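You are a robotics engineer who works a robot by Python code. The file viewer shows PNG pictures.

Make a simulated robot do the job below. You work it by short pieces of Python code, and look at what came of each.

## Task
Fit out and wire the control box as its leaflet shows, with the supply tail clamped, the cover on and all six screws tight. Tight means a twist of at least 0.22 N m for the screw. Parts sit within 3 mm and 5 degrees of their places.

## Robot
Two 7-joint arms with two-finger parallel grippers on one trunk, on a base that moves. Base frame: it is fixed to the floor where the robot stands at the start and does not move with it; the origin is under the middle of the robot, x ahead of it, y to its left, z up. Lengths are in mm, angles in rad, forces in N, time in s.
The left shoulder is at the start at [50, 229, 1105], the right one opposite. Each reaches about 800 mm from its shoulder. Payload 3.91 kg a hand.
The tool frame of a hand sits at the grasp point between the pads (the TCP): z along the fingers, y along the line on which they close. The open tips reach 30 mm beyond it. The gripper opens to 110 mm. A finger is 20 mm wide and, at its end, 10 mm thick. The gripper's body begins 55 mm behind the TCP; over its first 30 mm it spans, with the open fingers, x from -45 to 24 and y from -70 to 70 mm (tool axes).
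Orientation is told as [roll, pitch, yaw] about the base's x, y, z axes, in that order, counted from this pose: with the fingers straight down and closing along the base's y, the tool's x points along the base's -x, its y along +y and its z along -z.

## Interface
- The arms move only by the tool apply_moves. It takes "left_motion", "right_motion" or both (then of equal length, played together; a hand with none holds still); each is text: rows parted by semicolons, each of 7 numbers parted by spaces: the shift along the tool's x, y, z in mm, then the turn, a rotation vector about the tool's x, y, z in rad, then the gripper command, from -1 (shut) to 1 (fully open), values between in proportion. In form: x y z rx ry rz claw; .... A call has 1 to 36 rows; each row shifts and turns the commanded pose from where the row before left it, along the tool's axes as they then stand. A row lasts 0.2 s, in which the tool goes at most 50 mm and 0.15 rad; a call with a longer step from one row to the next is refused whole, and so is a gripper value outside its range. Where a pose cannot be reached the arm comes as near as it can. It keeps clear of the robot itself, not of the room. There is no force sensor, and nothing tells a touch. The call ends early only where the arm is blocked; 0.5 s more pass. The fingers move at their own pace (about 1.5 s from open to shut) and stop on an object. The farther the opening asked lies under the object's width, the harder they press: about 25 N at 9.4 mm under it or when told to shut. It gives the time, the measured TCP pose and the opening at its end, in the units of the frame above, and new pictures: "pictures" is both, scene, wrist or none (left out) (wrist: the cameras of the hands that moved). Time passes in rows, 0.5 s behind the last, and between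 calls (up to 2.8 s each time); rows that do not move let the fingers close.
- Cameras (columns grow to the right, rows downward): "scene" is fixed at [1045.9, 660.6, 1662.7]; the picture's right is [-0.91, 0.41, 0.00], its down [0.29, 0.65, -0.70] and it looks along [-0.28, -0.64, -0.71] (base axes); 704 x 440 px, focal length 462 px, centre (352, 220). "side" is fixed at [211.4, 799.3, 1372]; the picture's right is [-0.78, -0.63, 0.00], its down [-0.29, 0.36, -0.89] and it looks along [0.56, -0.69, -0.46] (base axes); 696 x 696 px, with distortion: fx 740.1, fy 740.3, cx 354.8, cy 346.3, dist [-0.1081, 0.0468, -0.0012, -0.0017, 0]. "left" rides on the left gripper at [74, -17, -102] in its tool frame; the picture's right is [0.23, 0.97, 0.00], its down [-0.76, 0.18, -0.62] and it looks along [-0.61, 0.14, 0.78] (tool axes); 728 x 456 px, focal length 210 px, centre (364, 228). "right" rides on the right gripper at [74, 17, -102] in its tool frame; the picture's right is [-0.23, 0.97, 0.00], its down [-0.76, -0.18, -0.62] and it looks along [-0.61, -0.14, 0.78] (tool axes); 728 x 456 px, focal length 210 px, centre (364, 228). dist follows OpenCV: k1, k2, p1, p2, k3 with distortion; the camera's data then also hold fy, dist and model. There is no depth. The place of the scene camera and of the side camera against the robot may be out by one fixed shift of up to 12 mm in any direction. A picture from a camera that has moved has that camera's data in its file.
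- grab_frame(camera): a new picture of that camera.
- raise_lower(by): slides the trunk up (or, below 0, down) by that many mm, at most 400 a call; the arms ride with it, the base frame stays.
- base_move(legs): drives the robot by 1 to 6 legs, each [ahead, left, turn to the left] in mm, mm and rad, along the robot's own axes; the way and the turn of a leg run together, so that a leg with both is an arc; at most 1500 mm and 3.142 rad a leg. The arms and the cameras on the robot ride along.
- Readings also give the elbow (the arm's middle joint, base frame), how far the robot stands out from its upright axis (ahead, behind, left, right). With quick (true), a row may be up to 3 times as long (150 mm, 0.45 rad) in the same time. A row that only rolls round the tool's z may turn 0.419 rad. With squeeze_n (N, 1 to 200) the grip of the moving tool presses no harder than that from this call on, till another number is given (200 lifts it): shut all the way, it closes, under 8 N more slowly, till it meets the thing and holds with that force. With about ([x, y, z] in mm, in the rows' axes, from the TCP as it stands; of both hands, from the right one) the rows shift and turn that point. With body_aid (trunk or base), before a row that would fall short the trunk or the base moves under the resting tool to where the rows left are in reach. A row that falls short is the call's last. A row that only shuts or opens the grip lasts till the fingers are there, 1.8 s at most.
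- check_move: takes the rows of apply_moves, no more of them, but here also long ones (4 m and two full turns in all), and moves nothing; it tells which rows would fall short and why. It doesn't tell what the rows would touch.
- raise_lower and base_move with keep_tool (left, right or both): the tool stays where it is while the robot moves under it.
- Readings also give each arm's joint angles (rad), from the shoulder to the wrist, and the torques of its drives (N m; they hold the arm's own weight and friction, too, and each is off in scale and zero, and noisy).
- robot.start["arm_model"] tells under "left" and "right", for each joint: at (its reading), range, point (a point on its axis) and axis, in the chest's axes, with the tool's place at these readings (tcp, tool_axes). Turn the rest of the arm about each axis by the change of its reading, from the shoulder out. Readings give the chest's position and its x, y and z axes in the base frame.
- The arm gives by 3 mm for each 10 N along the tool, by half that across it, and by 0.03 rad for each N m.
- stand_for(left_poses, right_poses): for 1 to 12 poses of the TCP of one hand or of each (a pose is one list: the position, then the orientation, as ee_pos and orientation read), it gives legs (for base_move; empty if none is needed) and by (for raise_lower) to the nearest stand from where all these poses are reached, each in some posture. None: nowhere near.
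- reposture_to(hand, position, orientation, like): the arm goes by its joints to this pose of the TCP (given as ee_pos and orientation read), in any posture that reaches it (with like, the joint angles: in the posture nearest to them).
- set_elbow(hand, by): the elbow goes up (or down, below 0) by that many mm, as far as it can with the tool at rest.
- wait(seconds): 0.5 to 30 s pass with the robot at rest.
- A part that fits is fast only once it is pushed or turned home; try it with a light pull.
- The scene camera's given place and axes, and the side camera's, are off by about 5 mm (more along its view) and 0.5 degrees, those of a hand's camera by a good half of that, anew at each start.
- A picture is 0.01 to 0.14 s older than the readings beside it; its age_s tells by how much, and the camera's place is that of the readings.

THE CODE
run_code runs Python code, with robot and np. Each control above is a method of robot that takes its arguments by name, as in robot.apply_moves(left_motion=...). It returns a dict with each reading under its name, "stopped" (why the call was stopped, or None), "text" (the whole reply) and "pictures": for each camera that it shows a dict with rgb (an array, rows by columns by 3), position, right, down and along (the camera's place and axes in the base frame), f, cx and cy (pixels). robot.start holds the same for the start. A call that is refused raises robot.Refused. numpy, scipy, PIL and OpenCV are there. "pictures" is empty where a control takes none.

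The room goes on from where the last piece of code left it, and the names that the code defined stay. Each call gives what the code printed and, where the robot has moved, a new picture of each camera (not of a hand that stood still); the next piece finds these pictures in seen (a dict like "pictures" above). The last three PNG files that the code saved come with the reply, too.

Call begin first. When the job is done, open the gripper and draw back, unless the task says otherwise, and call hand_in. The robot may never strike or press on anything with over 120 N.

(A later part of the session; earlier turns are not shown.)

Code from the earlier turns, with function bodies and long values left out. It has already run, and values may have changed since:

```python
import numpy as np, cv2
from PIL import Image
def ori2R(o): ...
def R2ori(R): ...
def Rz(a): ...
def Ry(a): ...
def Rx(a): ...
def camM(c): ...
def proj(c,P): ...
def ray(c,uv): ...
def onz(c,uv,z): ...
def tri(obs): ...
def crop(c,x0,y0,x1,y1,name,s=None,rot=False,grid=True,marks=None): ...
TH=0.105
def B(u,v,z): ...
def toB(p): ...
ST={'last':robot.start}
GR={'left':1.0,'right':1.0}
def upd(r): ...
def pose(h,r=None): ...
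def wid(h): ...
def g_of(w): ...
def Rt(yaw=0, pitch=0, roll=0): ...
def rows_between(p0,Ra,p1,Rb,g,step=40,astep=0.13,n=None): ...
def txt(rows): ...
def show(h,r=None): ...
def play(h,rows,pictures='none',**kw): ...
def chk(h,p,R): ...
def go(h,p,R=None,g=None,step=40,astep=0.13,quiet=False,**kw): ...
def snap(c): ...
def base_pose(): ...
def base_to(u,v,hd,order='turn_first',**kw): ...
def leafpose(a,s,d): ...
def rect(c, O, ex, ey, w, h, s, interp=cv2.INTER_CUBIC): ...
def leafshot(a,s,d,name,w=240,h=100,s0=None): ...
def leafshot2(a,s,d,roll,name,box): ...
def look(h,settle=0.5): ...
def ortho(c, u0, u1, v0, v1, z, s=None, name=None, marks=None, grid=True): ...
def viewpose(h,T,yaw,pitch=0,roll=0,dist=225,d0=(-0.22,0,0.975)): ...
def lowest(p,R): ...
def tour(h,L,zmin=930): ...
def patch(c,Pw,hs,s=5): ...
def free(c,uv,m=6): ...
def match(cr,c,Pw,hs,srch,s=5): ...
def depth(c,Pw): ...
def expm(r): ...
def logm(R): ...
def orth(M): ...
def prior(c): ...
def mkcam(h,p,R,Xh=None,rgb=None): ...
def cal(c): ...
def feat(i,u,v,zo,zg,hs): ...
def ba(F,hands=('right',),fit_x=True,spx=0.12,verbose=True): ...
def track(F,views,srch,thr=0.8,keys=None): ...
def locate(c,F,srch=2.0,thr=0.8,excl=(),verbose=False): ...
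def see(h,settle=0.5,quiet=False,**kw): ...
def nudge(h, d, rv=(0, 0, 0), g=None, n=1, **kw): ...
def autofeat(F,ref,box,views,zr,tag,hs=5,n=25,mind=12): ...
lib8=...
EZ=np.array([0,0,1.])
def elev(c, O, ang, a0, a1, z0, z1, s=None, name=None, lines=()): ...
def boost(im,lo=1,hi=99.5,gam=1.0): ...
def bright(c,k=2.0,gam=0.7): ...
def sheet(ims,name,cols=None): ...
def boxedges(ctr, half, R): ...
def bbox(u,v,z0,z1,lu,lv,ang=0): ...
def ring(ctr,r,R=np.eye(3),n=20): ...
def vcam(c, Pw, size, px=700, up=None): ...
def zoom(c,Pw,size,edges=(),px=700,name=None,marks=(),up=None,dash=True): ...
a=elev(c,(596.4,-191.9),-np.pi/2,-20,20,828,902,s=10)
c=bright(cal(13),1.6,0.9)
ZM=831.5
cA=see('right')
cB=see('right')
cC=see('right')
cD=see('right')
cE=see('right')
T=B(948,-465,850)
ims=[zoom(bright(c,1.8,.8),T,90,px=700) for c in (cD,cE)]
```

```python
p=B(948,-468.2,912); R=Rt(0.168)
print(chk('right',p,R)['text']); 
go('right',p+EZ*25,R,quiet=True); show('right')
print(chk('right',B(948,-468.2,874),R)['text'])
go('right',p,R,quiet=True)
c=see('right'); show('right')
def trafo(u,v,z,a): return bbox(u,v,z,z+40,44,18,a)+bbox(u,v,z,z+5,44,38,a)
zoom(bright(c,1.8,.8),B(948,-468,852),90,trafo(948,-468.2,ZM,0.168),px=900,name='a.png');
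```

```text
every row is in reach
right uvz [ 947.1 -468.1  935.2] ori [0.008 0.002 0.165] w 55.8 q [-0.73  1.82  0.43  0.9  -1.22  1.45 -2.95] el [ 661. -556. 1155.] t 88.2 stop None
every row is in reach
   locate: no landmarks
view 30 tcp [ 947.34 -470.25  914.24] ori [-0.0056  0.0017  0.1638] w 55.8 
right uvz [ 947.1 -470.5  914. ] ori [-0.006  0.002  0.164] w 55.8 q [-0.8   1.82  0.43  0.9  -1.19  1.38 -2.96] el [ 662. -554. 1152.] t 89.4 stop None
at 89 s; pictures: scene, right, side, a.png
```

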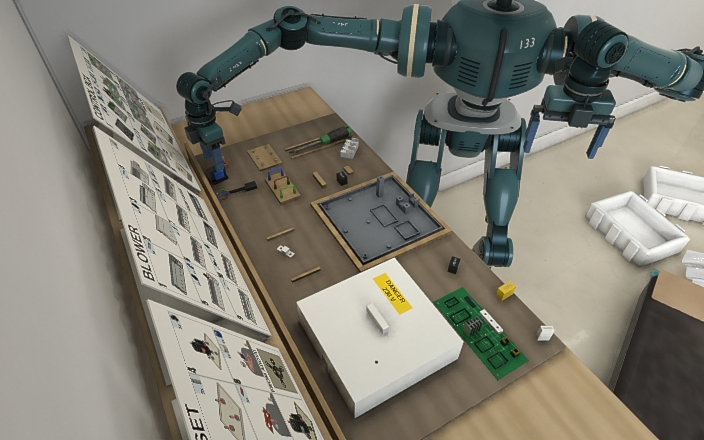

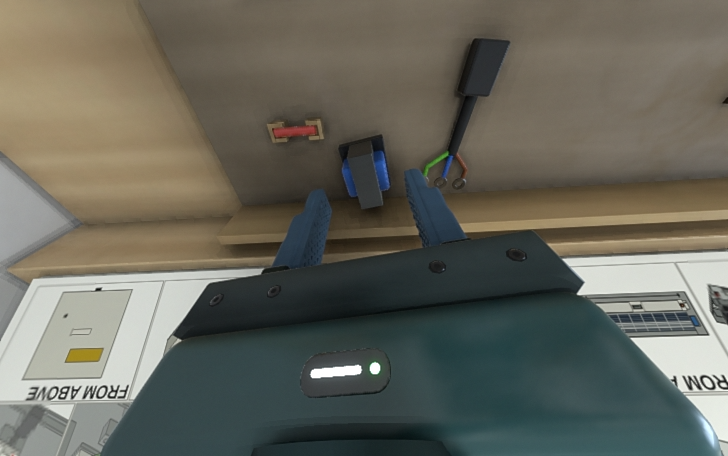

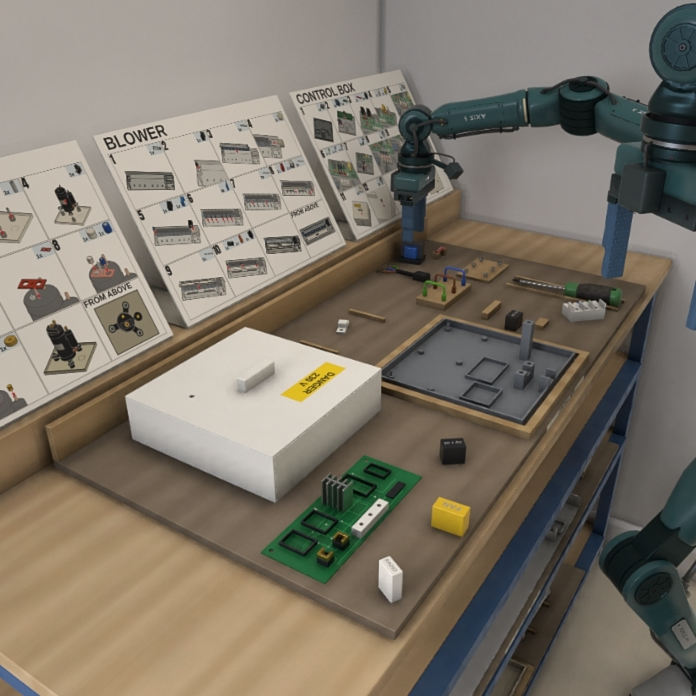

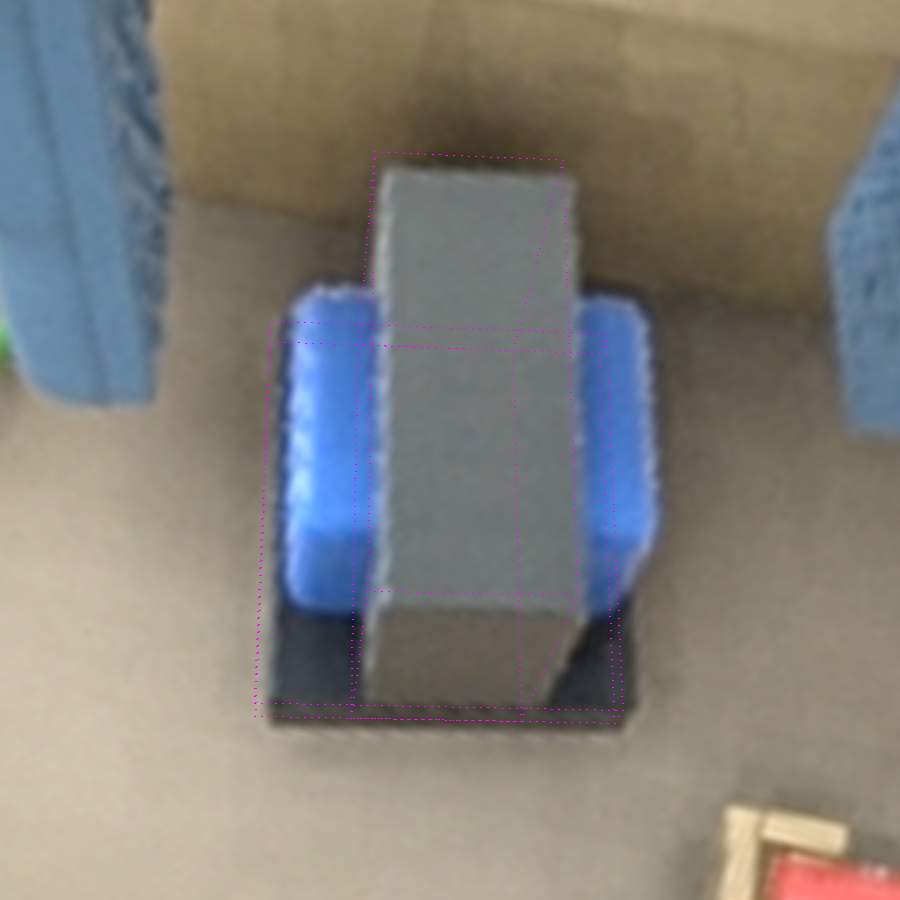

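```python
lib9=r'''
def settle(t=0.5): return upd(robot.wait(seconds=t))
def mv(h,p,R=None,g=None,step=40,astep=0.13,frm=None,**kw):
    # move from a settled (or visually located) pose
    if frm is None: settle(); p0,Ra=pose(h)
    else: p0,Ra=frm['tcp'],frm['R']
    R=Ra if R is None else R; g=GR[h] if g is None else g
    return play(h,rows_between(p0,Ra,np.array(p,float),R,g,step,astep),**kw)
def grip(h,w,n=1,**kw):
    g=-1.0 if w<=0 else g_of(w)
    r=play(h,[[0,0,0,0,0,0,g]]*n,**kw); return r['%s_gripper_width'%h]
def fingers(p,R,w):
    return boxedges(p+R@np.array([0,w/2+5,10]),(10,5,20),R)+boxedges(p+R@np.array([0,-w/2-5,10]),(10,5,20),R)
def tq(h): return np.array(ST['last'][h+'_joint torques'])
'''
open('lib9.py','w').write(lib9); exec(lib9)
grip('right',48)
mv('right',B(947,-469.3,874),Rt(0.168),frm=c,step=15)
c1=see('right')
print('w',grip('right',0)); c2=see('right')
nudge('right',(0,0,25),n=3); nudge('right',(-30,10,50),n=2)
c3=see('right')
def inhand(c,ref,E):
    T=lambda q:c['tcp']+c['R']@(ref['R'].T@(q-ref['tcp'])); return [(T(a),T(b)) for a,b in E]
E=trafo(*toB(c2['tcp'])[:2],ZM,0.168)
sheet([zoom(bright(c2,1.8,.8),c2['tcp']-EZ*22,80,E),zoom(bright(c3,1.8,.8),c3['tcp']-EZ*22,80,inhand(c3,c2,E))],'a.png')
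```

```text
   locate: no landmarks
view 31 tcp [ 948.86 -468.35  873.1 ] ori [ 0.0013 -0.0016  0.172 ] w 47.7 
w 33.4
   locate: no landmarks
view 32 tcp [ 948.88 -468.57  873.18] ori [-0.0001 -0.0022  0.1719] w 33.4 
   locate: no landmarks
view 33 tcp [ 917.14 -457.78  948.5 ] ori [ 0.001  -0.0015  0.1724] w 33.4
at 95 s; pictures: scene, right, side, a.png
```

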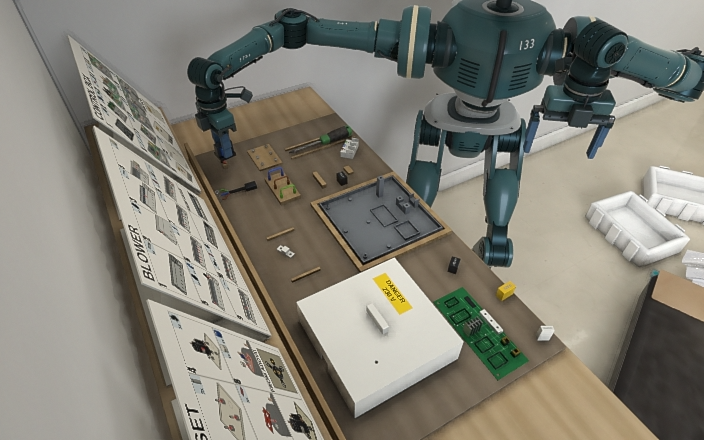

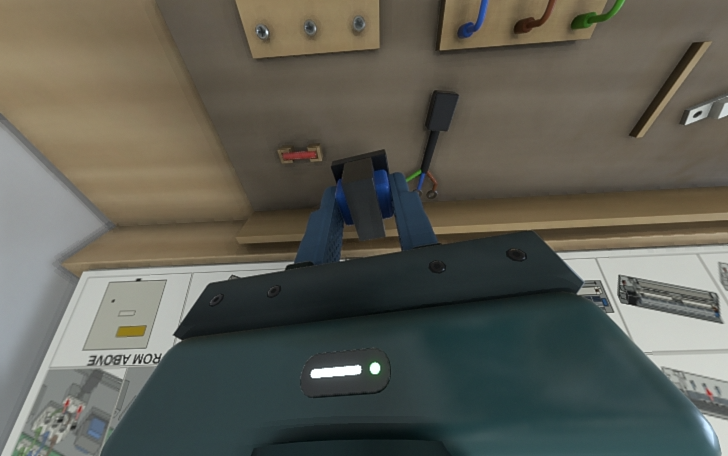

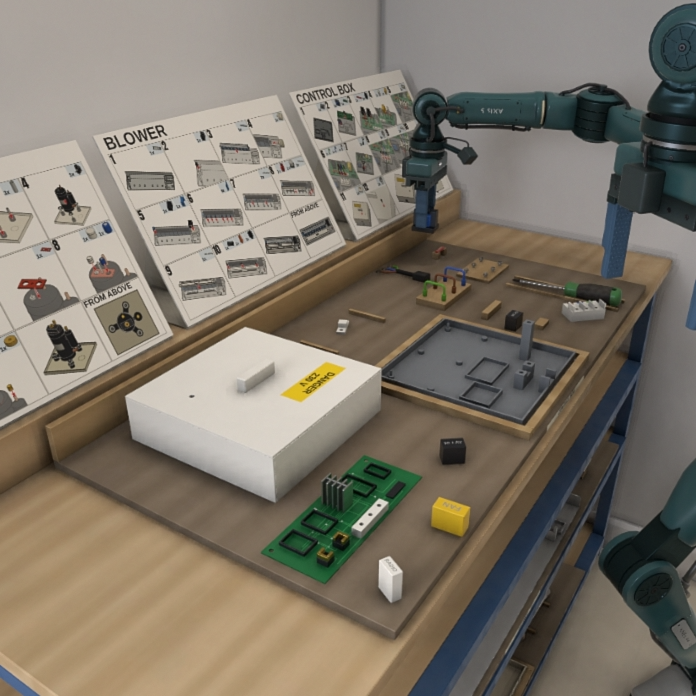

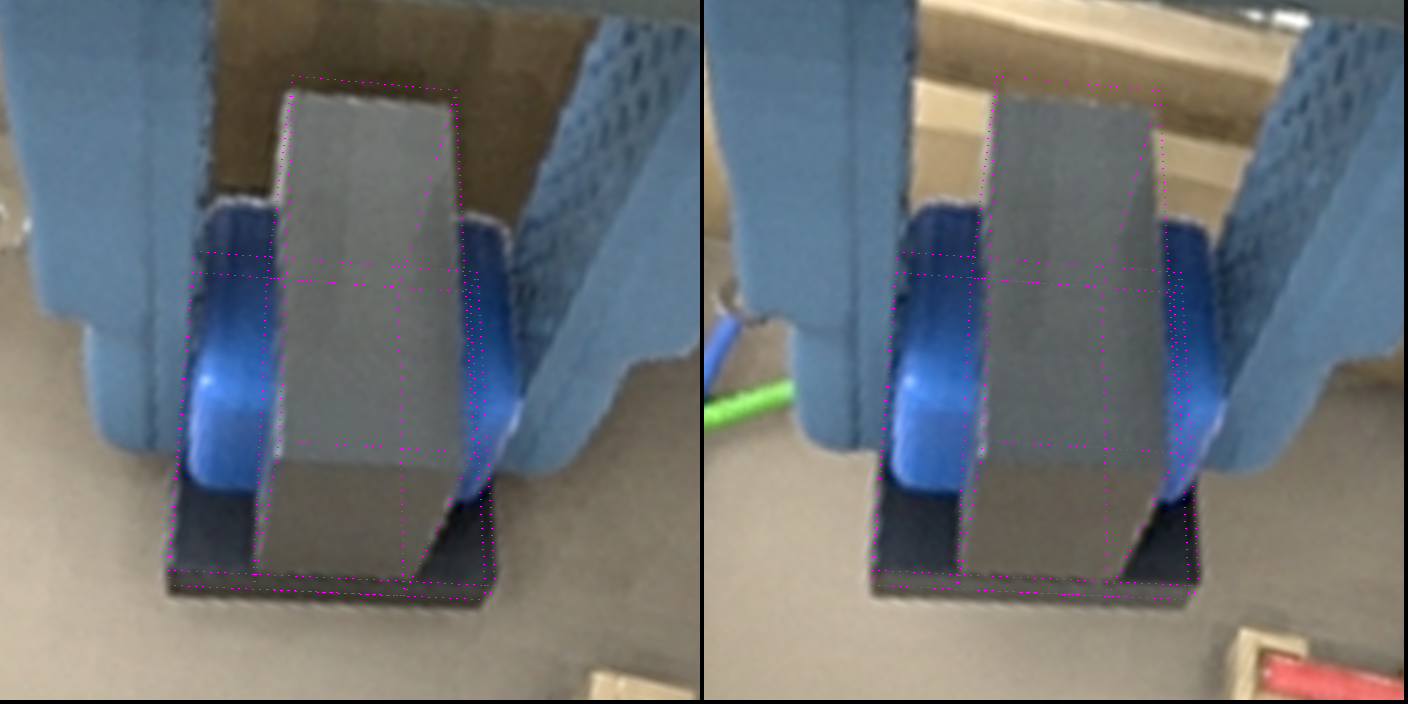

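```python
v=vcam(c2,c2['tcp']-EZ*22,80,700)
def pk(v,xy,z): return toB(onz(v,xy,z))
a,b=pk(v,(168,594),ZM),pk(v,(484,608),ZM); print(a,b,np.linalg.norm(a-b))
for H in (869,870,871.5):
    q=np.array([pk(v,xy,H) for xy in [(277,458),(462,466),(286,92),(453,106)]]); ctr=q.mean(0)
    print(H,c2['R'].T@(B(*ctr)-c2['tcp']),np.linalg.norm(q[0]-q[2]),np.linalg.norm(q[1]-q[3]),np.linalg.norm(q[0]-q[1]),np.linalg.norm(q[2]-q[3]), (c2['R'].T@(B(*(q[0]+q[1])/2)-c2['tcp'])))
print(c2['R'].T@(B(*a)-c2['tcp']),c2['R'].T@(B(*b)-c2['tcp']))
mv('right',B(760,-250,985),Rt(-0.8)); 
mv('right',B(612.8,-51.75,925),Rt(-np.pi/2))
c=see('right',verbose=True); show('right')
```

```text
[ 922.97468596 -453.83707155  831.5       ] [ 929.31728816 -490.95018213  831.5       ] 37.65118297236477
869 [0.24818434 0.18133511 4.18349241] 44.4082209670894 44.25272685737464 17.438342222753977 18.7055178656842 [22.41038963  0.35785895  4.13366625]
870 [0.92787968 0.32776785 3.18194991] 43.99142472226149 43.83739001262198 17.274673528170375 18.529956011725677 [22.88208016  0.50263491  3.1325914 ]
871.5 [1.9474227  0.54741696 1.67963616] 43.36623035501978 43.214384745493305 17.029170486294827 18.266613230788078 [23.58961595  0.71979886  1.63097912]
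[23.09956985 18.95066013 41.63065021] [ 23.20048345 -18.70038749  41.6335863 ]
[('clR', np.float64(0.23)), ('tr15_1', np.float64(0.21)), ('tr15_2', np.float64(0.75)), ('tr13_1', np.float64(0.12))]
view 34 tcp [613.59 -54.07 925.58] ori [ 0.0021  0.0022 -1.5685] w 33.4 lm 3/4 med 0.22 dev [ 0.3   0.66 -0.12]
right uvz [612.5 -54.9 925.8] ori [ 0.002  0.002 -1.569] w 33.4 q [-1.08  2.56  0.92  1.67 -1.18  1.19  0.22] el [ 655. -334. 1220.] t 100.4 stop None
at 100 s; pictures: scene, right, side
```

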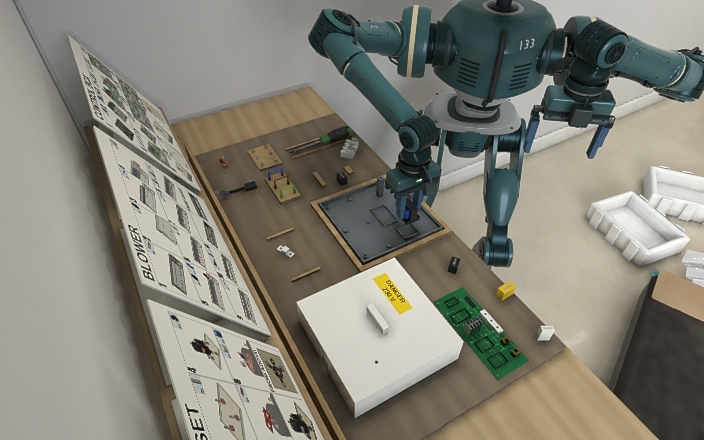

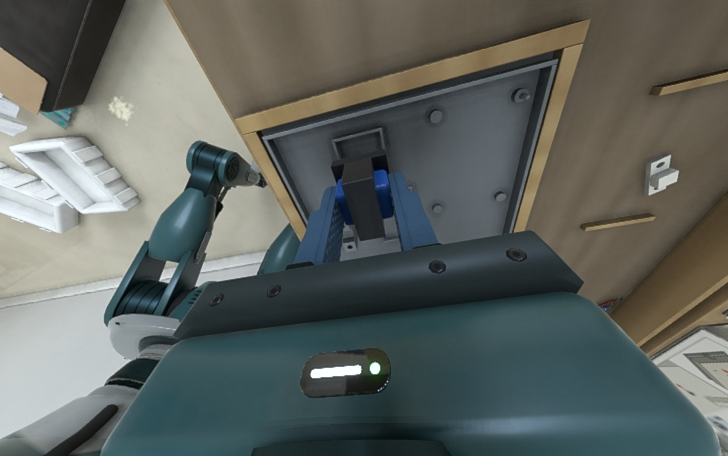

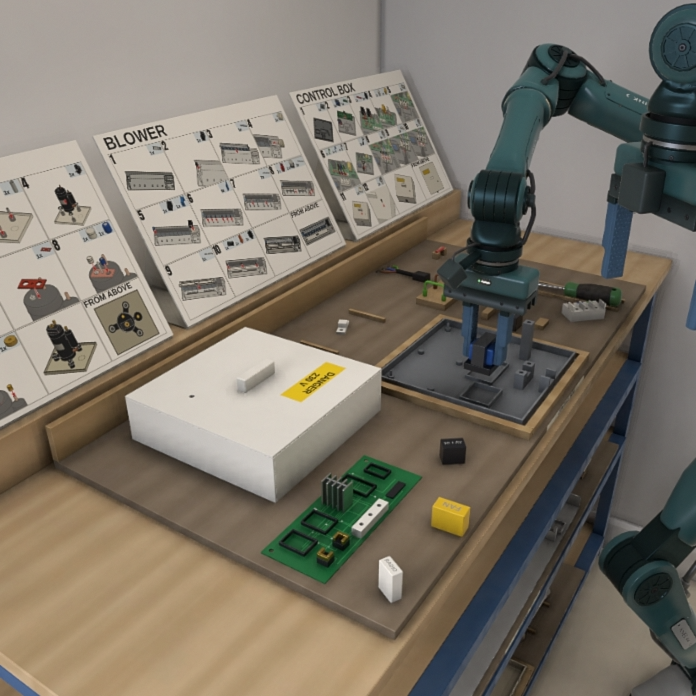

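```python
HELD=dict(off=np.array([1.1,0.15,41.6]))
def tgt(u,v,z,R): return B(u,v,z)-R@HELD['off']
R=Rt(-np.pi/2)
mv('right',tgt(612.8,-51.75,846,R),R,frm=c,step=12)
c=see('right',verbose=True)
foot=c['tcp']+c['R']@HELD['off']; print('foot',toB(foot))
def rectE(u,v,z,lu,lv,a=0):
    V=[B(u,v,z)+Rz(TH+a)@np.array([x*lu/2,y*lv/2,0]) for x,y in[(-1,-1),(1,-1),(1,1),(-1,1),(-1,-1)]]; return list(zip(V[:-1],V[1:]))
f=toB(foot)
sheet([zoom(bright(c,1.8,.8),B(612.8,-45,842),80,[rectE(612.8,-51.75,841.3,44,50)+rectE(612.8,-51.75,841.3,39,45),rectE(f[0],f[1],f[2],38,44)]),ortho(bright(c,1.8,.8),580,645,-60,-5,841.3,s=11)],'a.png')
```

```text
[('tr15_1', np.float64(0.19)), ('tr15_2', np.float64(0.49)), ('tr13_1', np.float64(0.09))]
view 35 tcp [613.81 -51.72 896.92] ori [ 0.0019  0.0021 -1.5678] w 33.4 lm 3/3 med 0.19 dev [ 0.54  0.36 -0.59]
foot [614.03703692 -50.53795269 855.32684756]
at 102 s; pictures: scene, right, side, a.png
```

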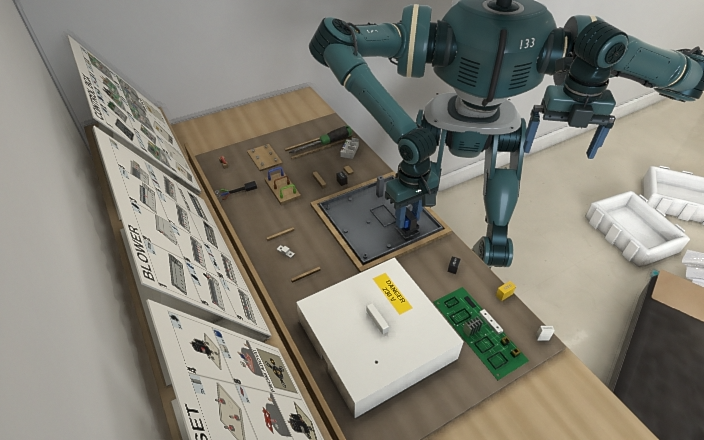

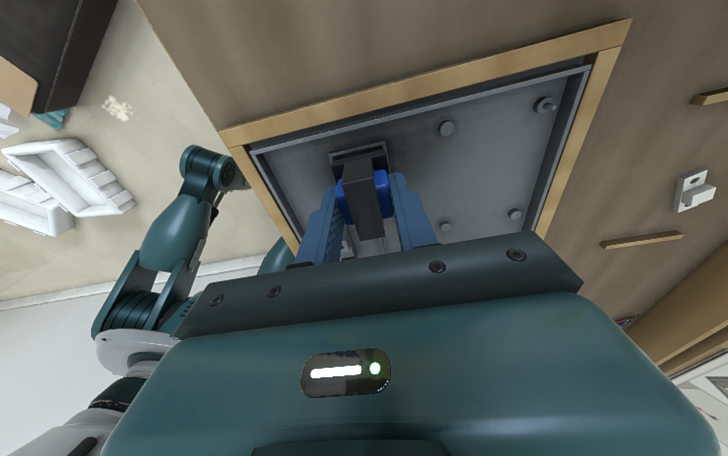

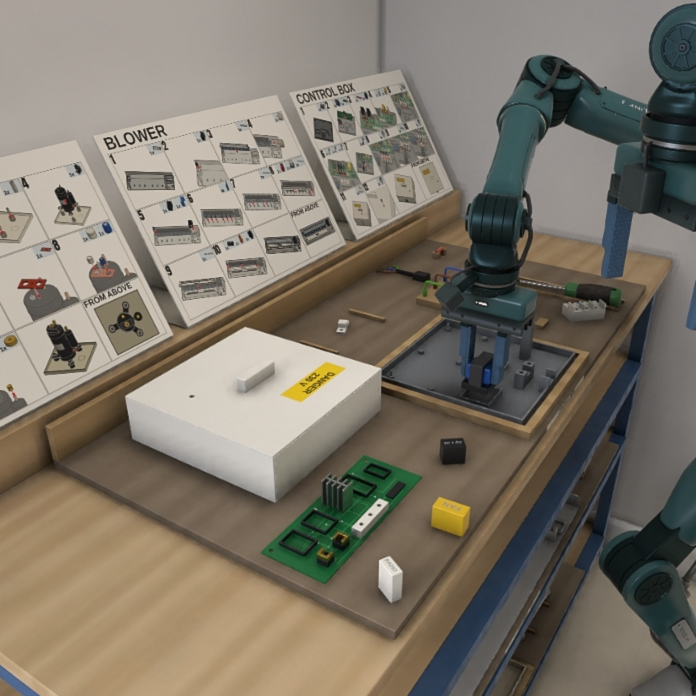

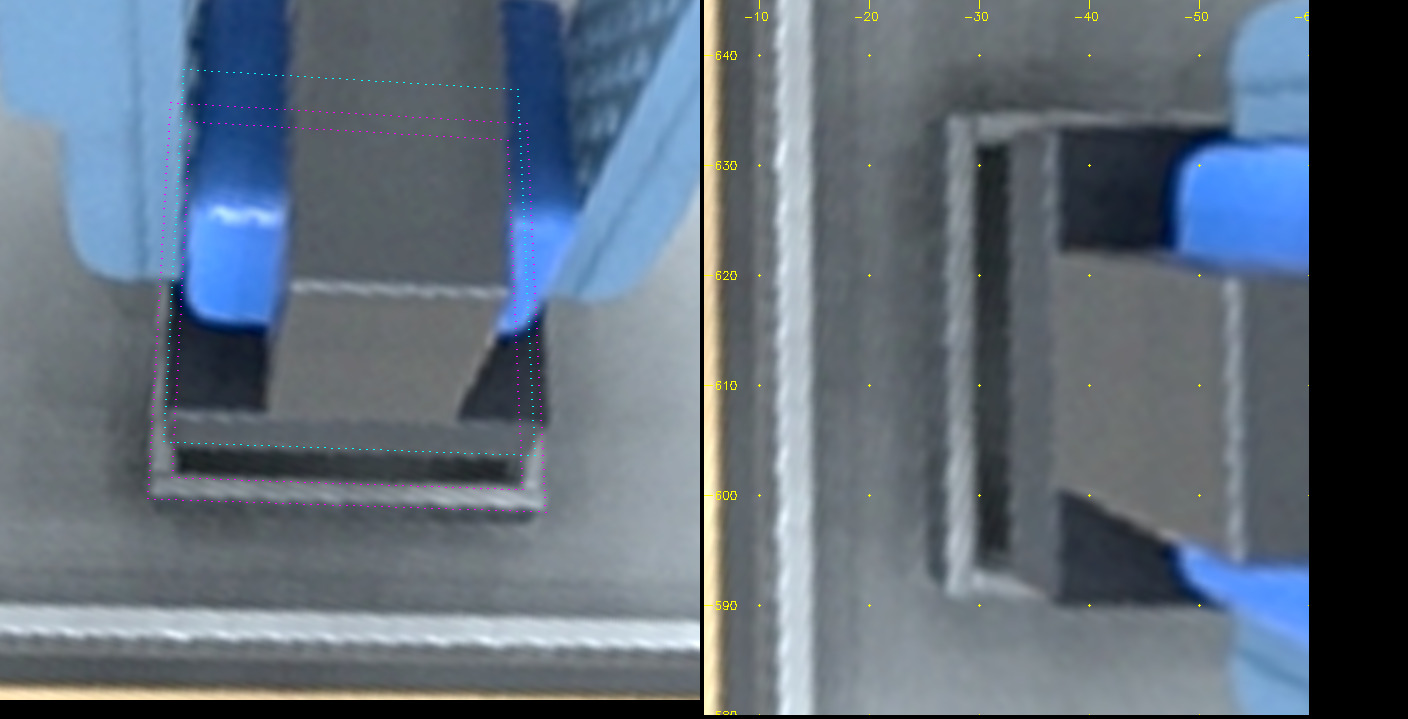

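```python
show('right'); print(ST['last']['text'])
print(chk('right',tgt(612.8,-51.75,830,R),R)['text'])
```

```text
right uvz [613.5 -52.  897.7] ori [ 0.002  0.002 -1.569] w 33.4 q [-1.15  2.57  0.92  1.66 -1.23  1.15  0.23] el [ 659. -323. 1203.] t 101.8 stop None
t: 101.8
left_ee_pos: [377.3, 150.5, 1125.7]
left_orientation: [0.001, -0.001, 1.01]
left_gripper_width: 110.1
left_joint angles: [1.876, 0.393, -1.342, 1.384, -1.339, 1.955, -2.07]
left_joint torques: [13.36, -0.95, 4.59, -1.01, 0.1, 0.31, -0.07]
left_elbow: [100.6, 148.4, 1197.4]
right_ee_pos: [615.6, 12.6, 897.7]
right_orientation: [0.002, 0.002, -1.464]
right_gripper_width: 33.4
right_joint angles: [-1.154, 2.569, 0.92, 1.662, -1.234, 1.148, 0.232]
right_joint torques: [14.76, 0.87, 6.33, -2.92, 0.02, 0.03, -0.13]
right_elbow: [689.7, -252.4, 1203.2]
trunk travel left (down, up): [-325.0, 178.0]
robot x, y, heading: [205.9, -307.4, 1.013]
stands out: [582.0, 295.0, 398.0, 457.0]
chest position: [205.5, -305.9, 1106.9]
chest axes: [[0.5314, 0.8471, -0.0001], [-0.8471, 0.5314, 0.0], [0.0001, 0.0001, 1.0]]
right hand would fall short: row 1 (row 1: joint 1, 2 at its end (1 is at the shoulder); short by 18.0 mm and 0.0 rad; another posture of the arm reaches the last pose; with body_aid the robot looks for a place from which the rows are in reach)
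at 102 s; pictures: scene, side
```

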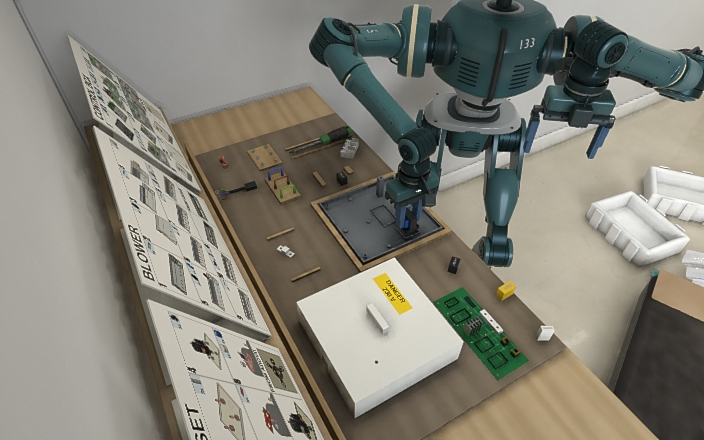

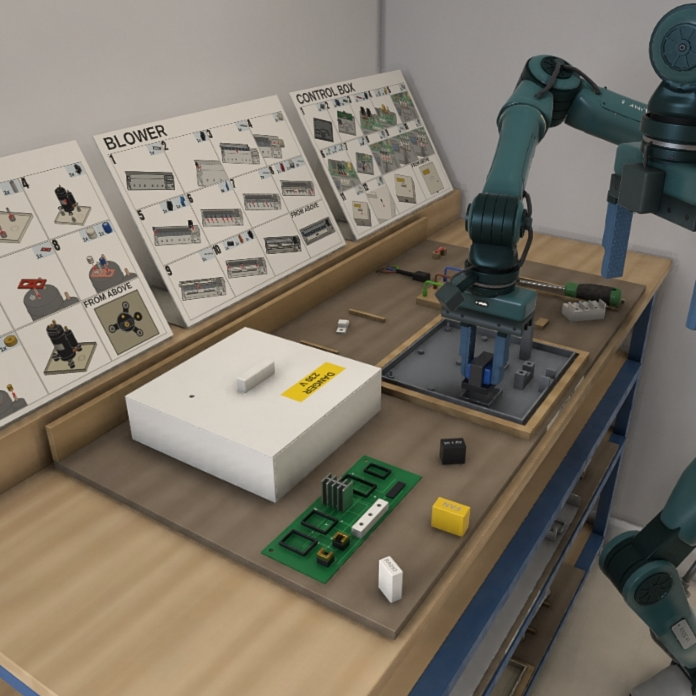

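```python
lib10=r'''
AM=robot.start['arm_model']
def fk(h,q,chest=None):
    m=AM[h]; Rm=np.eye(3); t=np.zeros(3); pts=[]; axs=[]
    for i in range(7):
        p=np.array(m['point'][i]); a=np.array(m['axis'][i]); a=a/np.linalg.norm(a)
        pts.append(Rm@p+t); axs.append(Rm@a)
        Ri=expm(a*(q[i]-m['at'][i])); t=t+Rm@(p-Ri@p); Rm=Rm@Ri
    P_=Rm@np.array(m['tcp'])+t; R_=Rm@np.array(m['tool_axes']).T
    cp,cR=chest if chest is not None else chest_now()
    return cp+cR@P_,cR@R_,np.array(pts)@cR.T+cp,np.array(axs)@cR.T
def chest_now(): return np.array(ST['last']['chest position']),np.array(ST['last']['chest axes']).T
def chest_at(u,v,hd,z=1105): return B(u,v,z),Rz(TH+hd)
def jac(h,q,chest=None):
    p,R,pts,axs=fk(h,q,chest); return np.vstack([np.cross(axs,p-pts).T/1000,axs.T])
def ik(h,p,R,q0,chest=None,it=60):
    q=np.array(q0,float); rg=np.array(AM[h]['range'])
    for _ in range(it):
        pp,RR,pts,axs=fk(h,q,chest); e=np.r_[(p-pp)/1000,logm(R@RR.T)]
        if np.linalg.norm(e)<1e-4: return q
        J=np.vstack([np.cross(axs,pp-pts).T/1000,axs.T]); dq=J.T@np.linalg.solve(J@J.T+1e-4*np.eye(6),e)
        dq*=min(1,0.4/np.abs(dq).max()); q=np.clip(q+dq,rg[:,0],rg[:,1])
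    return None
def margin(h,q):
    rg=np.array(AM[h]['range']); return np.minimum(q-rg[:,0],rg[:,1]-q)
def postures(h,p,R,chest=None,n=60,seed=0,top=8,pr=True):
    rng=np.random.default_rng(seed); rg=np.array(AM[h]['range']); out=[]
    for _ in range(n):
        q=ik(h,p,R,rng.uniform(rg[:,0]*0.8+rg[:,1]*0.2,rg[:,0]*0.2+rg[:,1]*0.8),chest)
        if q is not None and all(np.abs(q-o).max()>0.25 for o in out): out.append(q)
    out.sort(key=lambda q:-margin(h,q)[:6].min())
    if pr:
        for q in out[:top]: print(q.round(2),'margin',margin(h,q)[:6].min().round(2),'elbow',toB(fk(h,q,chest)[2][3]).round(0))
    return out
def qnow(h): return np.array(ST['last'][h+'_joint angles'])
def play(h,rows,pictures='none',**kw):
    r=None
    for i in range(0,len(rows),36):
        last=i+36>=len(rows)
        r=upd(robot.apply_moves(**{h+'_motion':txt(rows[i:i+36])},pictures=pictures if last else 'none',**kw))
        ex=[l for l in r['text'].split('\n') if 'short' in l or 'block' in l or 'joint' in l and 'end' in l]
        if r['stopped'] or ex: print('!!',r['stopped'],ex); r['bad']=True; break
    GR[h]=rows[-1][6]
    return r
def repost(h,p,R,like):
    r=upd(robot.reposture_to(hand=h,position=[float(x) for x in p],orientation=[float(x) for x in R2ori(R)],like=[float(x) for x in like])); show(h); return r
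'''
open('lib10.py','w').write(lib10); exec(lib10)
print(toB(fk('right',qnow('right'))[0]),toB(pose('right')[0]))
nudge('right',(0,0,60),n=3); settle(); show('right')
Q=postures('right',B(612.8,-52.85,880),R)
```

```text
[614.24423002 -52.06194301 898.16199516] [613.53019196 -51.98868684 897.7       ]
right uvz [614.2 -53.7 957.5] ori [ 0.002  0.002 -1.569] w 33.4 q [-1.04  2.55  0.97  1.66 -1.15  1.27  0.2 ] el [ 652. -341. 1227.] t 103.3 stop None
[ 1.62  0.69 -1.74  1.66 -1.54  1.43  0.3 ] margin 0.58 elbow [ 681. -342. 1113.]
[ 1.27  0.67 -1.26  1.66 -1.8   1.71  0.27] margin 0.3 elbow [ 674. -345. 1033.]
[ 1.16  0.63 -1.1   1.66  1.25 -1.8  -2.9 ] margin 0.2 elbow [ 665. -342. 1007.]
[ 1.08  0.6  -0.99  1.66 -1.96  1.87  0.22] margin 0.13 elbow [ 657. -339.  988.]
[ 2.14  0.4  -2.54  1.66 -0.97  0.91  0.12] margin 0.03 elbow [ 625. -296. 1246.]
at 103 s; pictures: scene, right, side
```

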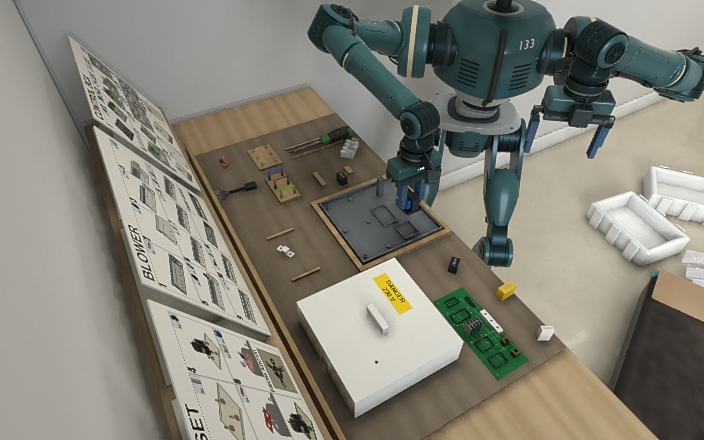

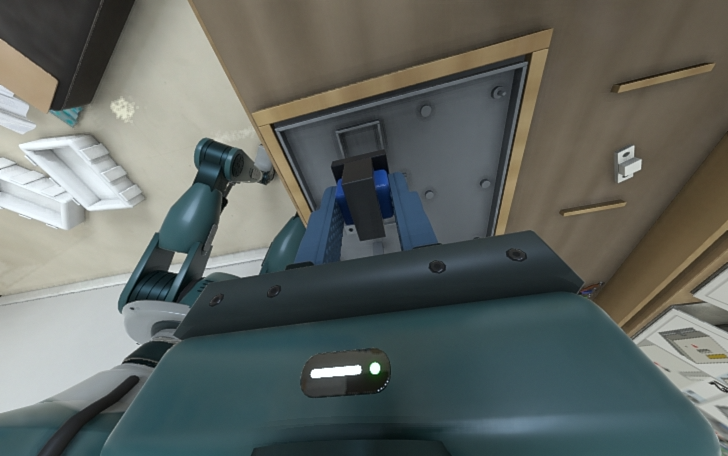

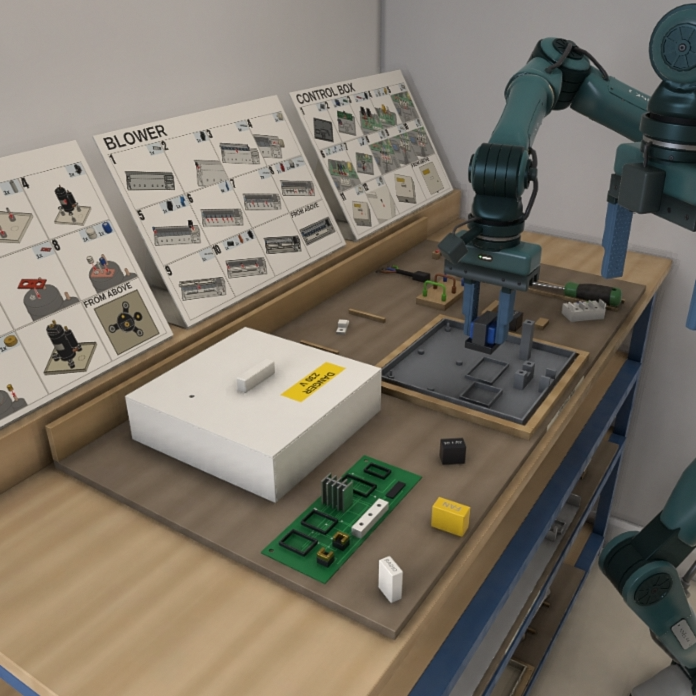

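```python
nudge('right',(30,-20,70),n=3); settle()
p=pose('right')[0]
q=ik('right',p,R,[1.62,0.69,-1.74,1.66,-1.54,1.43,0.3]); print(q)
try:
    r=repost('right',p,R,q); print(r['text'][:200])
except robot.Refused as e: print('refused',e)
c=see('right')
```

```text
[ 1.86414832  0.7554209  -1.62976928  1.60753811 -1.35170361  1.70490231  0.19502733]
refused it found no way there; nothing moved
view 36 tcp [ 641.7   -73.95 1026.56] ori [ 0.0026  0.0028 -1.5681] w 33.4 lm 6/6 med 0.23 dev [-0.01  0.63 -0.44]
at 105 s; pictures: scene, right, side
```

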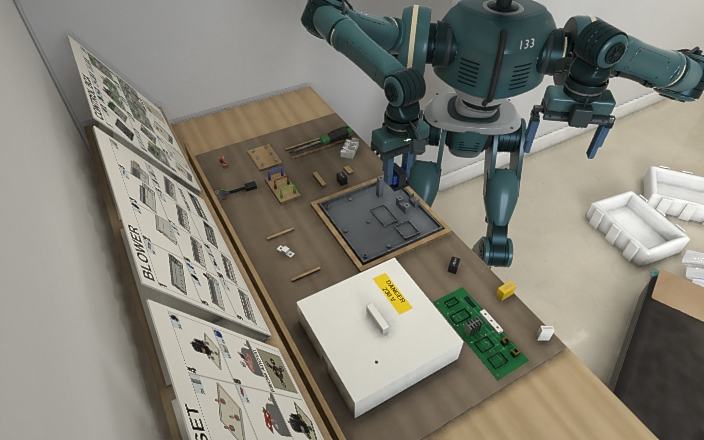

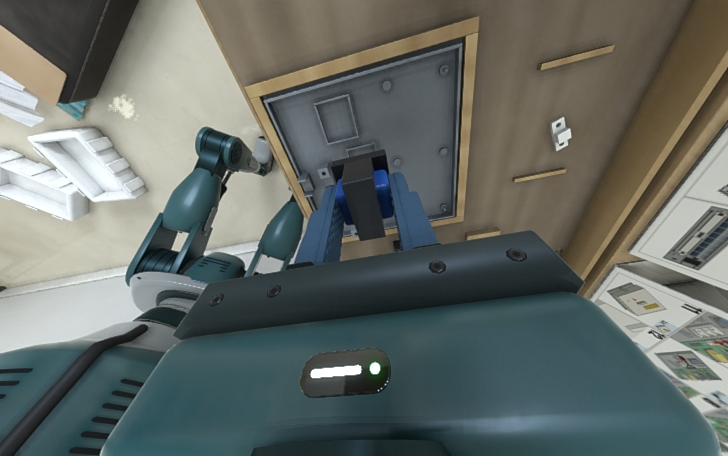

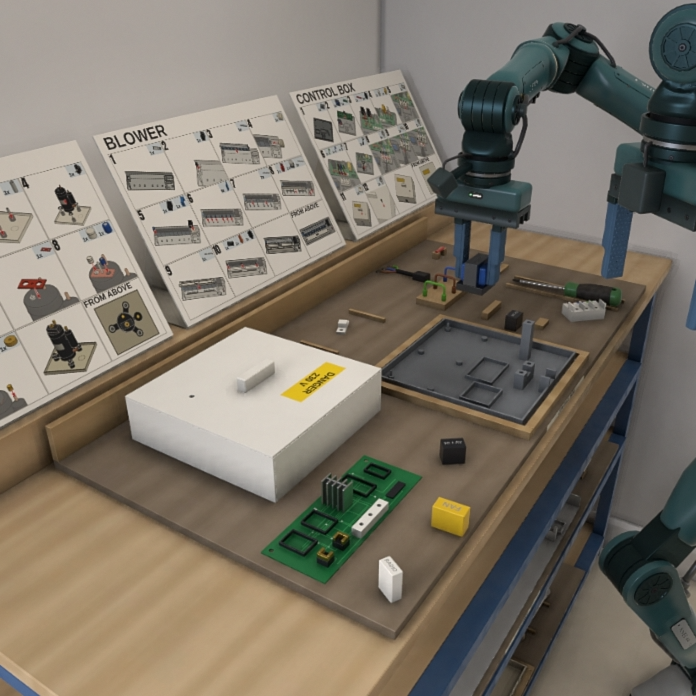

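```python
mv('right',B(850,-400,1040),Rt(-1.2)); settle(); show('right')
p,Rr=pose('right'); q0=qnow('right')
Q=postures('right',p,Rr,n=80)
```

```text
right uvz [ 850.2 -398.8 1039.3] ori [ 0.001  0.004 -1.2  ] w 33.4 q [-0.49  1.65  0.82  1.44 -1.54  1.9  -1.11] el [ 644. -596. 1130.] t 108.8 stop None
[ 2.25  0.15  1.88  1.44  0.83  1.33 -2.42] margin 0.55 elbow [ 582. -278. 1289.]
[ 2.28  0.16  1.92  1.44 -2.36 -1.3   0.75] margin 0.51 elbow [ 580. -285. 1296.]
[ 2.04  0.11  1.66  1.44  1.09  1.51 -2.54] margin 0.5 elbow [ 593. -245. 1240.]
[-0.05  2.16 -0.25  1.44  2.2  -1.39  1.85] margin 0.41 elbow [ 604. -568. 1270.]
[-0.06  2.18 -0.26  1.44 -0.91  1.38 -1.3 ] margin 0.39 elbow [ 603. -565. 1274.]
[ 1.77  0.12  1.38  1.44 -1.75 -1.76  0.51] margin 0.24 elbow [ 610. -228. 1169.]
[-0.04  1.76  0.22  1.44 -1.4   1.77 -1.13] margin 0.23 elbow [ 634. -599. 1165.]
[-0.15  2.36 -0.41  1.44  2.49 -1.24  1.7 ] margin 0.21 elbow [ 591. -527. 1312.]
at 109 s; pictures: scene, right, side
```

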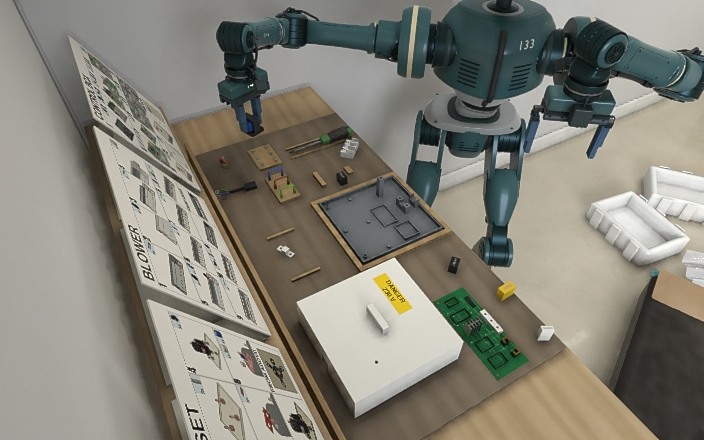

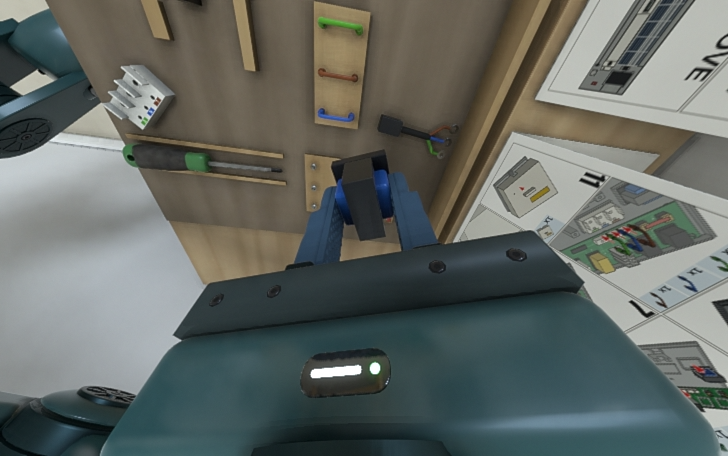

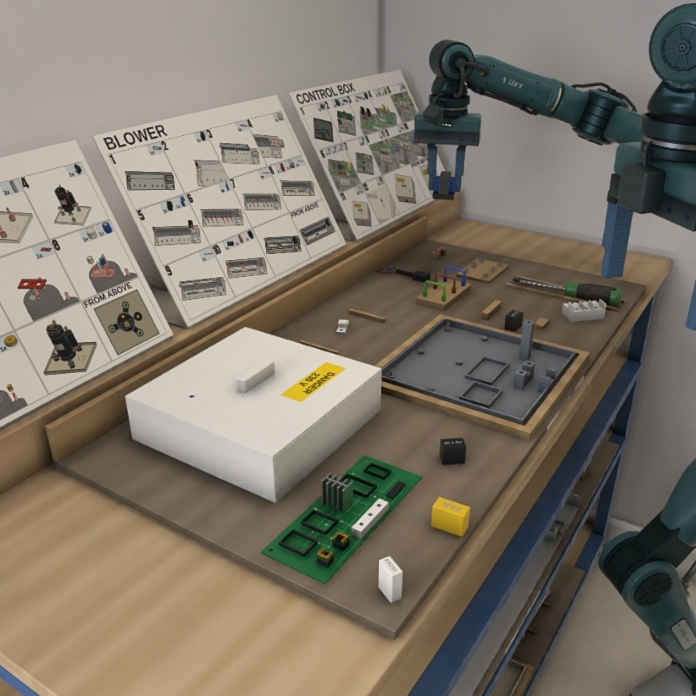

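```python
p=B(800,-330,1045)
q=ik('right',p,Rr,[1.7,1.2,-1.4,1.6,-1.5,1.8,-1.1]); print(q.round(2))
for t in np.linspace(0,1,7):
    a,b,pts,_=fk('right',q0+(q-q0)*t); print(toB(a).round(0),b[:,2].round(2),toB(pts[3]).round(0))
try:
    r=repost('right',p,Rr,q)
except robot.Refused as e: print('refused',e)
print(chk('right',B(612.8,-52.85,930),R)['text'])
```

```text
[ 1.77  1.43 -1.38  1.62 -1.52  1.96 -0.83]
[ 849. -399. 1039.] [-0.  0. -1.] [ 643. -595. 1130.]
[ 842. -407. 1033.] [-0.02  0.02 -1.  ] [ 638. -603. 1123.]
[ 834. -403. 1025.] [-0.04  0.03 -1.  ] [ 637. -605. 1112.]
[ 825. -388. 1019.] [-0.06  0.04 -1.  ] [ 641. -600. 1103.]
[ 816. -367. 1019.] [-0.07  0.04 -1.  ] [ 647. -591. 1100.]
[ 808. -346. 1028.] [-0.05  0.03 -1.  ] [ 654. -579. 1106.]
[ 800. -330. 1045.] [-0.  0. -1.] [ 658. -570. 1120.]
right uvz [ 799.7 -331.5 1042.7] ori [-0.001  0.003 -1.198] w 33.4 q [-1.18  1.71  1.58  1.62 -1.49  1.96 -0.84] el [ 657. -568. 1120.] t 114.2 stop None
every row is in reach
at 114 s; pictures: scene, right, side
```

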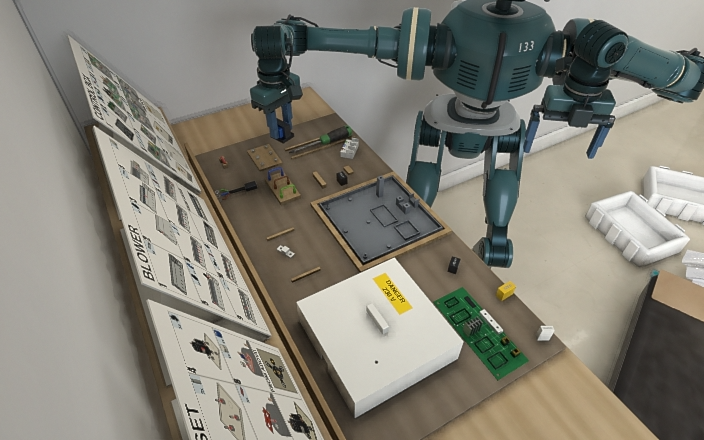

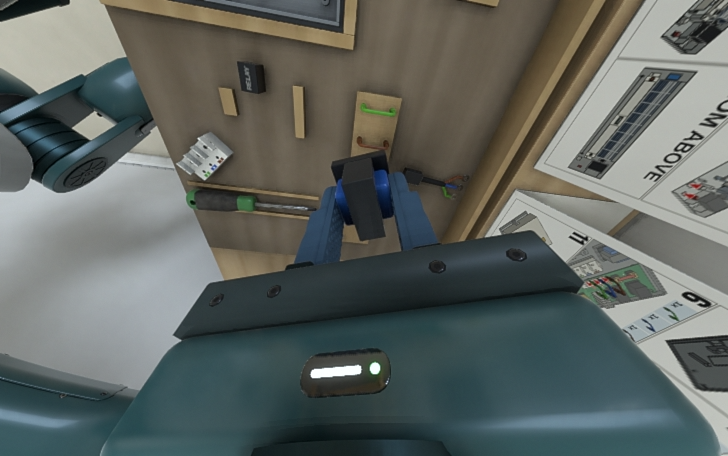

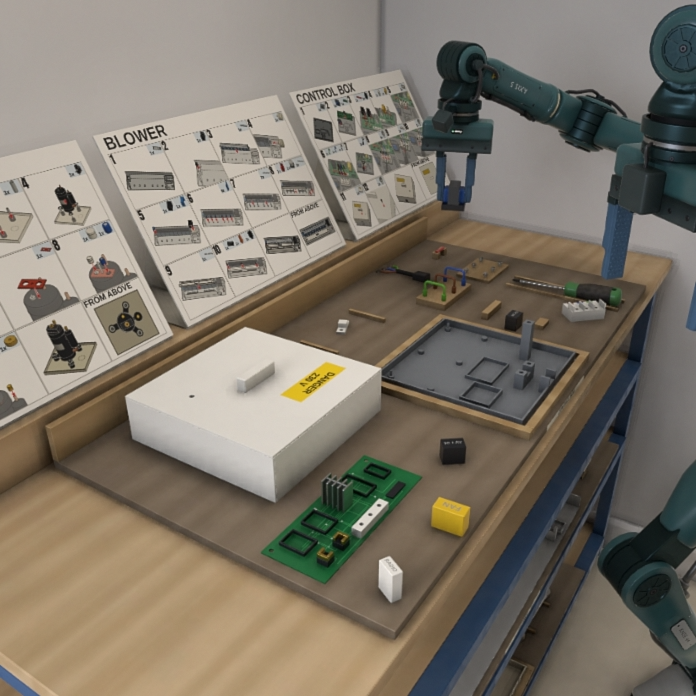

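```python
settle(); q0=qnow('right')
p=B(790,-230,1000); Rr=Rt(-1.3)
q=ik('right',p,Rr,[1.75,1.0,-1.5,1.6,-1.5,1.6,-0.6]); print(q.round(2),margin('right',q).round(2))
for t in np.linspace(0,1,7):
    a,b,pts,_=fk('right',q0+(q-q0)*t); print(toB(a).round(0),b[:,2].round(2),toB(pts[3]).round(0))
try:
    r=repost('right',p,Rr,q); print(r['text'])
except robot.Refused as e: print('refused',e)
```

```text
[ 1.78  1.21 -1.55  1.56 -1.5   1.79 -0.57] [1.19 1.36 1.02 0.95 1.36 0.22 2.43]
[ 800. -330. 1046.] [-0.  0. -1.] [ 659. -569. 1120.]
[ 811. -368. 1036.] [-0.01  0.01 -1.  ] [ 644. -594. 1117.]
[ 813. -381. 1006.] [-0.07  0.05 -1.  ] [ 638. -605. 1095.]
[ 807. -358.  974.] [-0.14  0.1  -0.98] [ 644. -595. 1070.]
[ 797. -309.  959.] [-0.18  0.1  -0.98] [ 659. -566. 1060.]
[ 788. -258.  968.] [-0.14  0.06 -0.99] [ 676. -530. 1078.]
[ 790. -230. 1000.] [-0. -0. -1.] [ 683. -503. 1123.]
right uvz [ 790.2 -228.8 1000.2] ori [ 0.     0.004 -1.304] w 33.4 q [-1.18  1.95  1.4   1.54 -1.43  1.76 -0.58] el [ 681. -503. 1131.] t 121.1 stop None
t: 121.1
left_ee_pos: [378.0, 149.9, 1125.8]
left_orientation: [-0.001, -0.001, 1.01]
left_gripper_width: 110.1
left_joint angles: [1.937, 0.374, -1.36, 1.326, -1.3, 1.974, -2.094]
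left_joint torques: [12.97, -1.1, 4.69, -1.27, 0.08, 0.26, -0.03]
left_elbow: [106.6, 139.4, 1195.4]
right_ee_pos: [809.8, -144.7, 1000.2]
right_orientation: [0.0, 0.004, -1.199]
right_gripper_width: 33.4
right_joint angles: [-1.182, 1.946, 1.398, 1.545, -1.431, 1.763, -0.581]
right_joint torques: [11.08, 4.58, 6.9, -1.39, 0.04, -0.01, -0.1]
right_elbow: [730.5, -429.3, 1131.2]
trunk travel left (down, up): [-303.0, 200.0]
robot x, y, heading: [205.9, -307.4, 1.013]
stands out: [540.0, 295.0, 392.0, 569.0]
chest position: [205.2, -305.8, 1082.6]
chest axes: [[0.5314, 0.8471, -0.0001], [-0.8471, 0.5314, 0.0001], [0.0002, 0.0001, 1.0]]
at 121 s; pictures: scene, right, side
```

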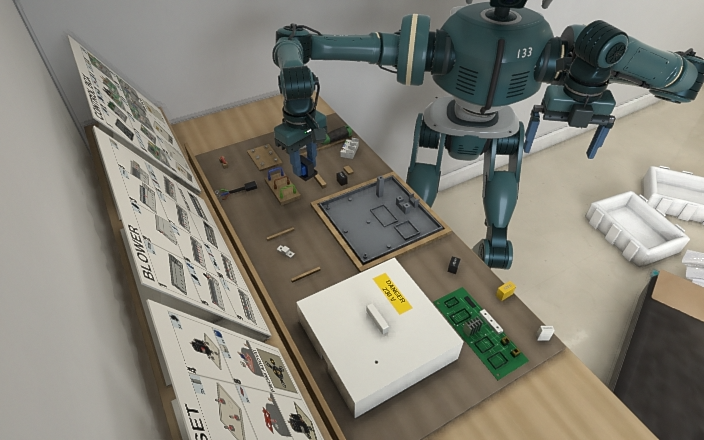

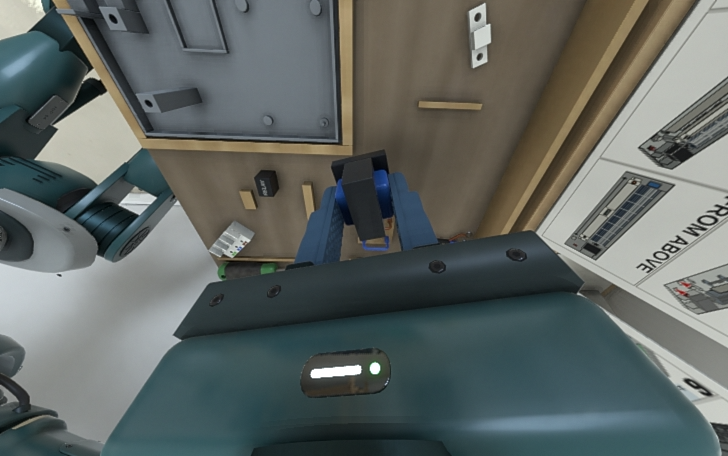

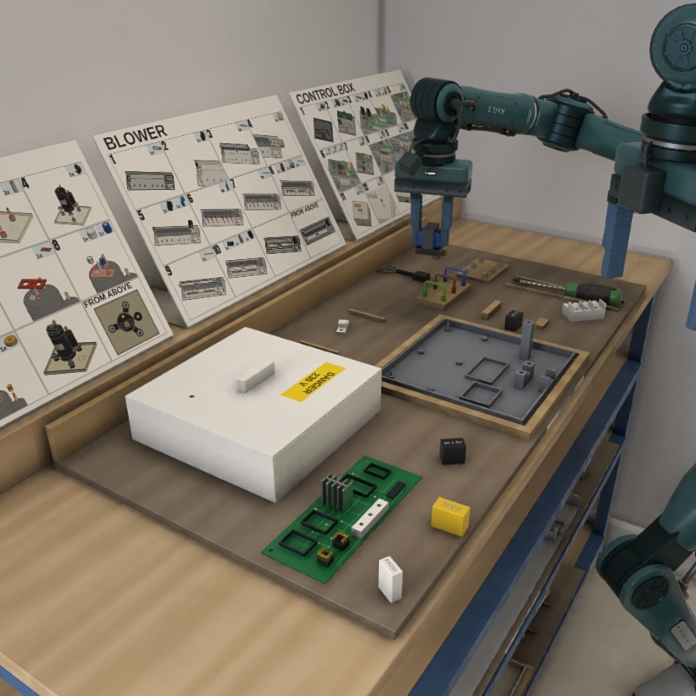

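```python
upd(robot.raise_lower(by=22)); settle(); show('right')
upd(robot.set_elbow(hand='right',by=100)); show('right')
mv('right',B(700,-440,985),Rt(-1.0)); settle(); show('right')
upd(robot.set_elbow(hand='right',by=-110)); settle(); show('right'); print(ST['last']['chest position'])
```

```text
right uvz [ 790.5 -228.9 1020.3] ori [ 0.     0.004 -1.304] w 33.4 q [-1.16  1.95  1.37  1.54 -1.42  1.75 -0.58] el [ 677. -504. 1155.] t 122.5 stop None
right uvz [ 790.3 -228.8 1020.2] ori [ 0.     0.004 -1.304] w 33.4 q [-0.56  2.18  0.44  1.54 -1.05  1.4  -0.71] el [ 647. -494. 1249.] t 124.1 stop None
right uvz [ 703.4 -441.2  991.4] ori [-0.003 -0.001 -0.999] w 33.4 q [-1.    1.18  1.44  2.13 -1.53  2.02 -1.04] el [ 568. -673. 1048.] t 127.6 stop None
right uvz [ 703.4 -441.1  991.5] ori [-0.003 -0.001 -0.999] w 33.4 q [-1.    1.18  1.44  2.13 -1.53  2.02 -1.04] el [ 568. -673. 1048.] t 128.6 stop None
[204.8, -305.7, 1106.1]
at 129 s; pictures: scene, right, left, side
```

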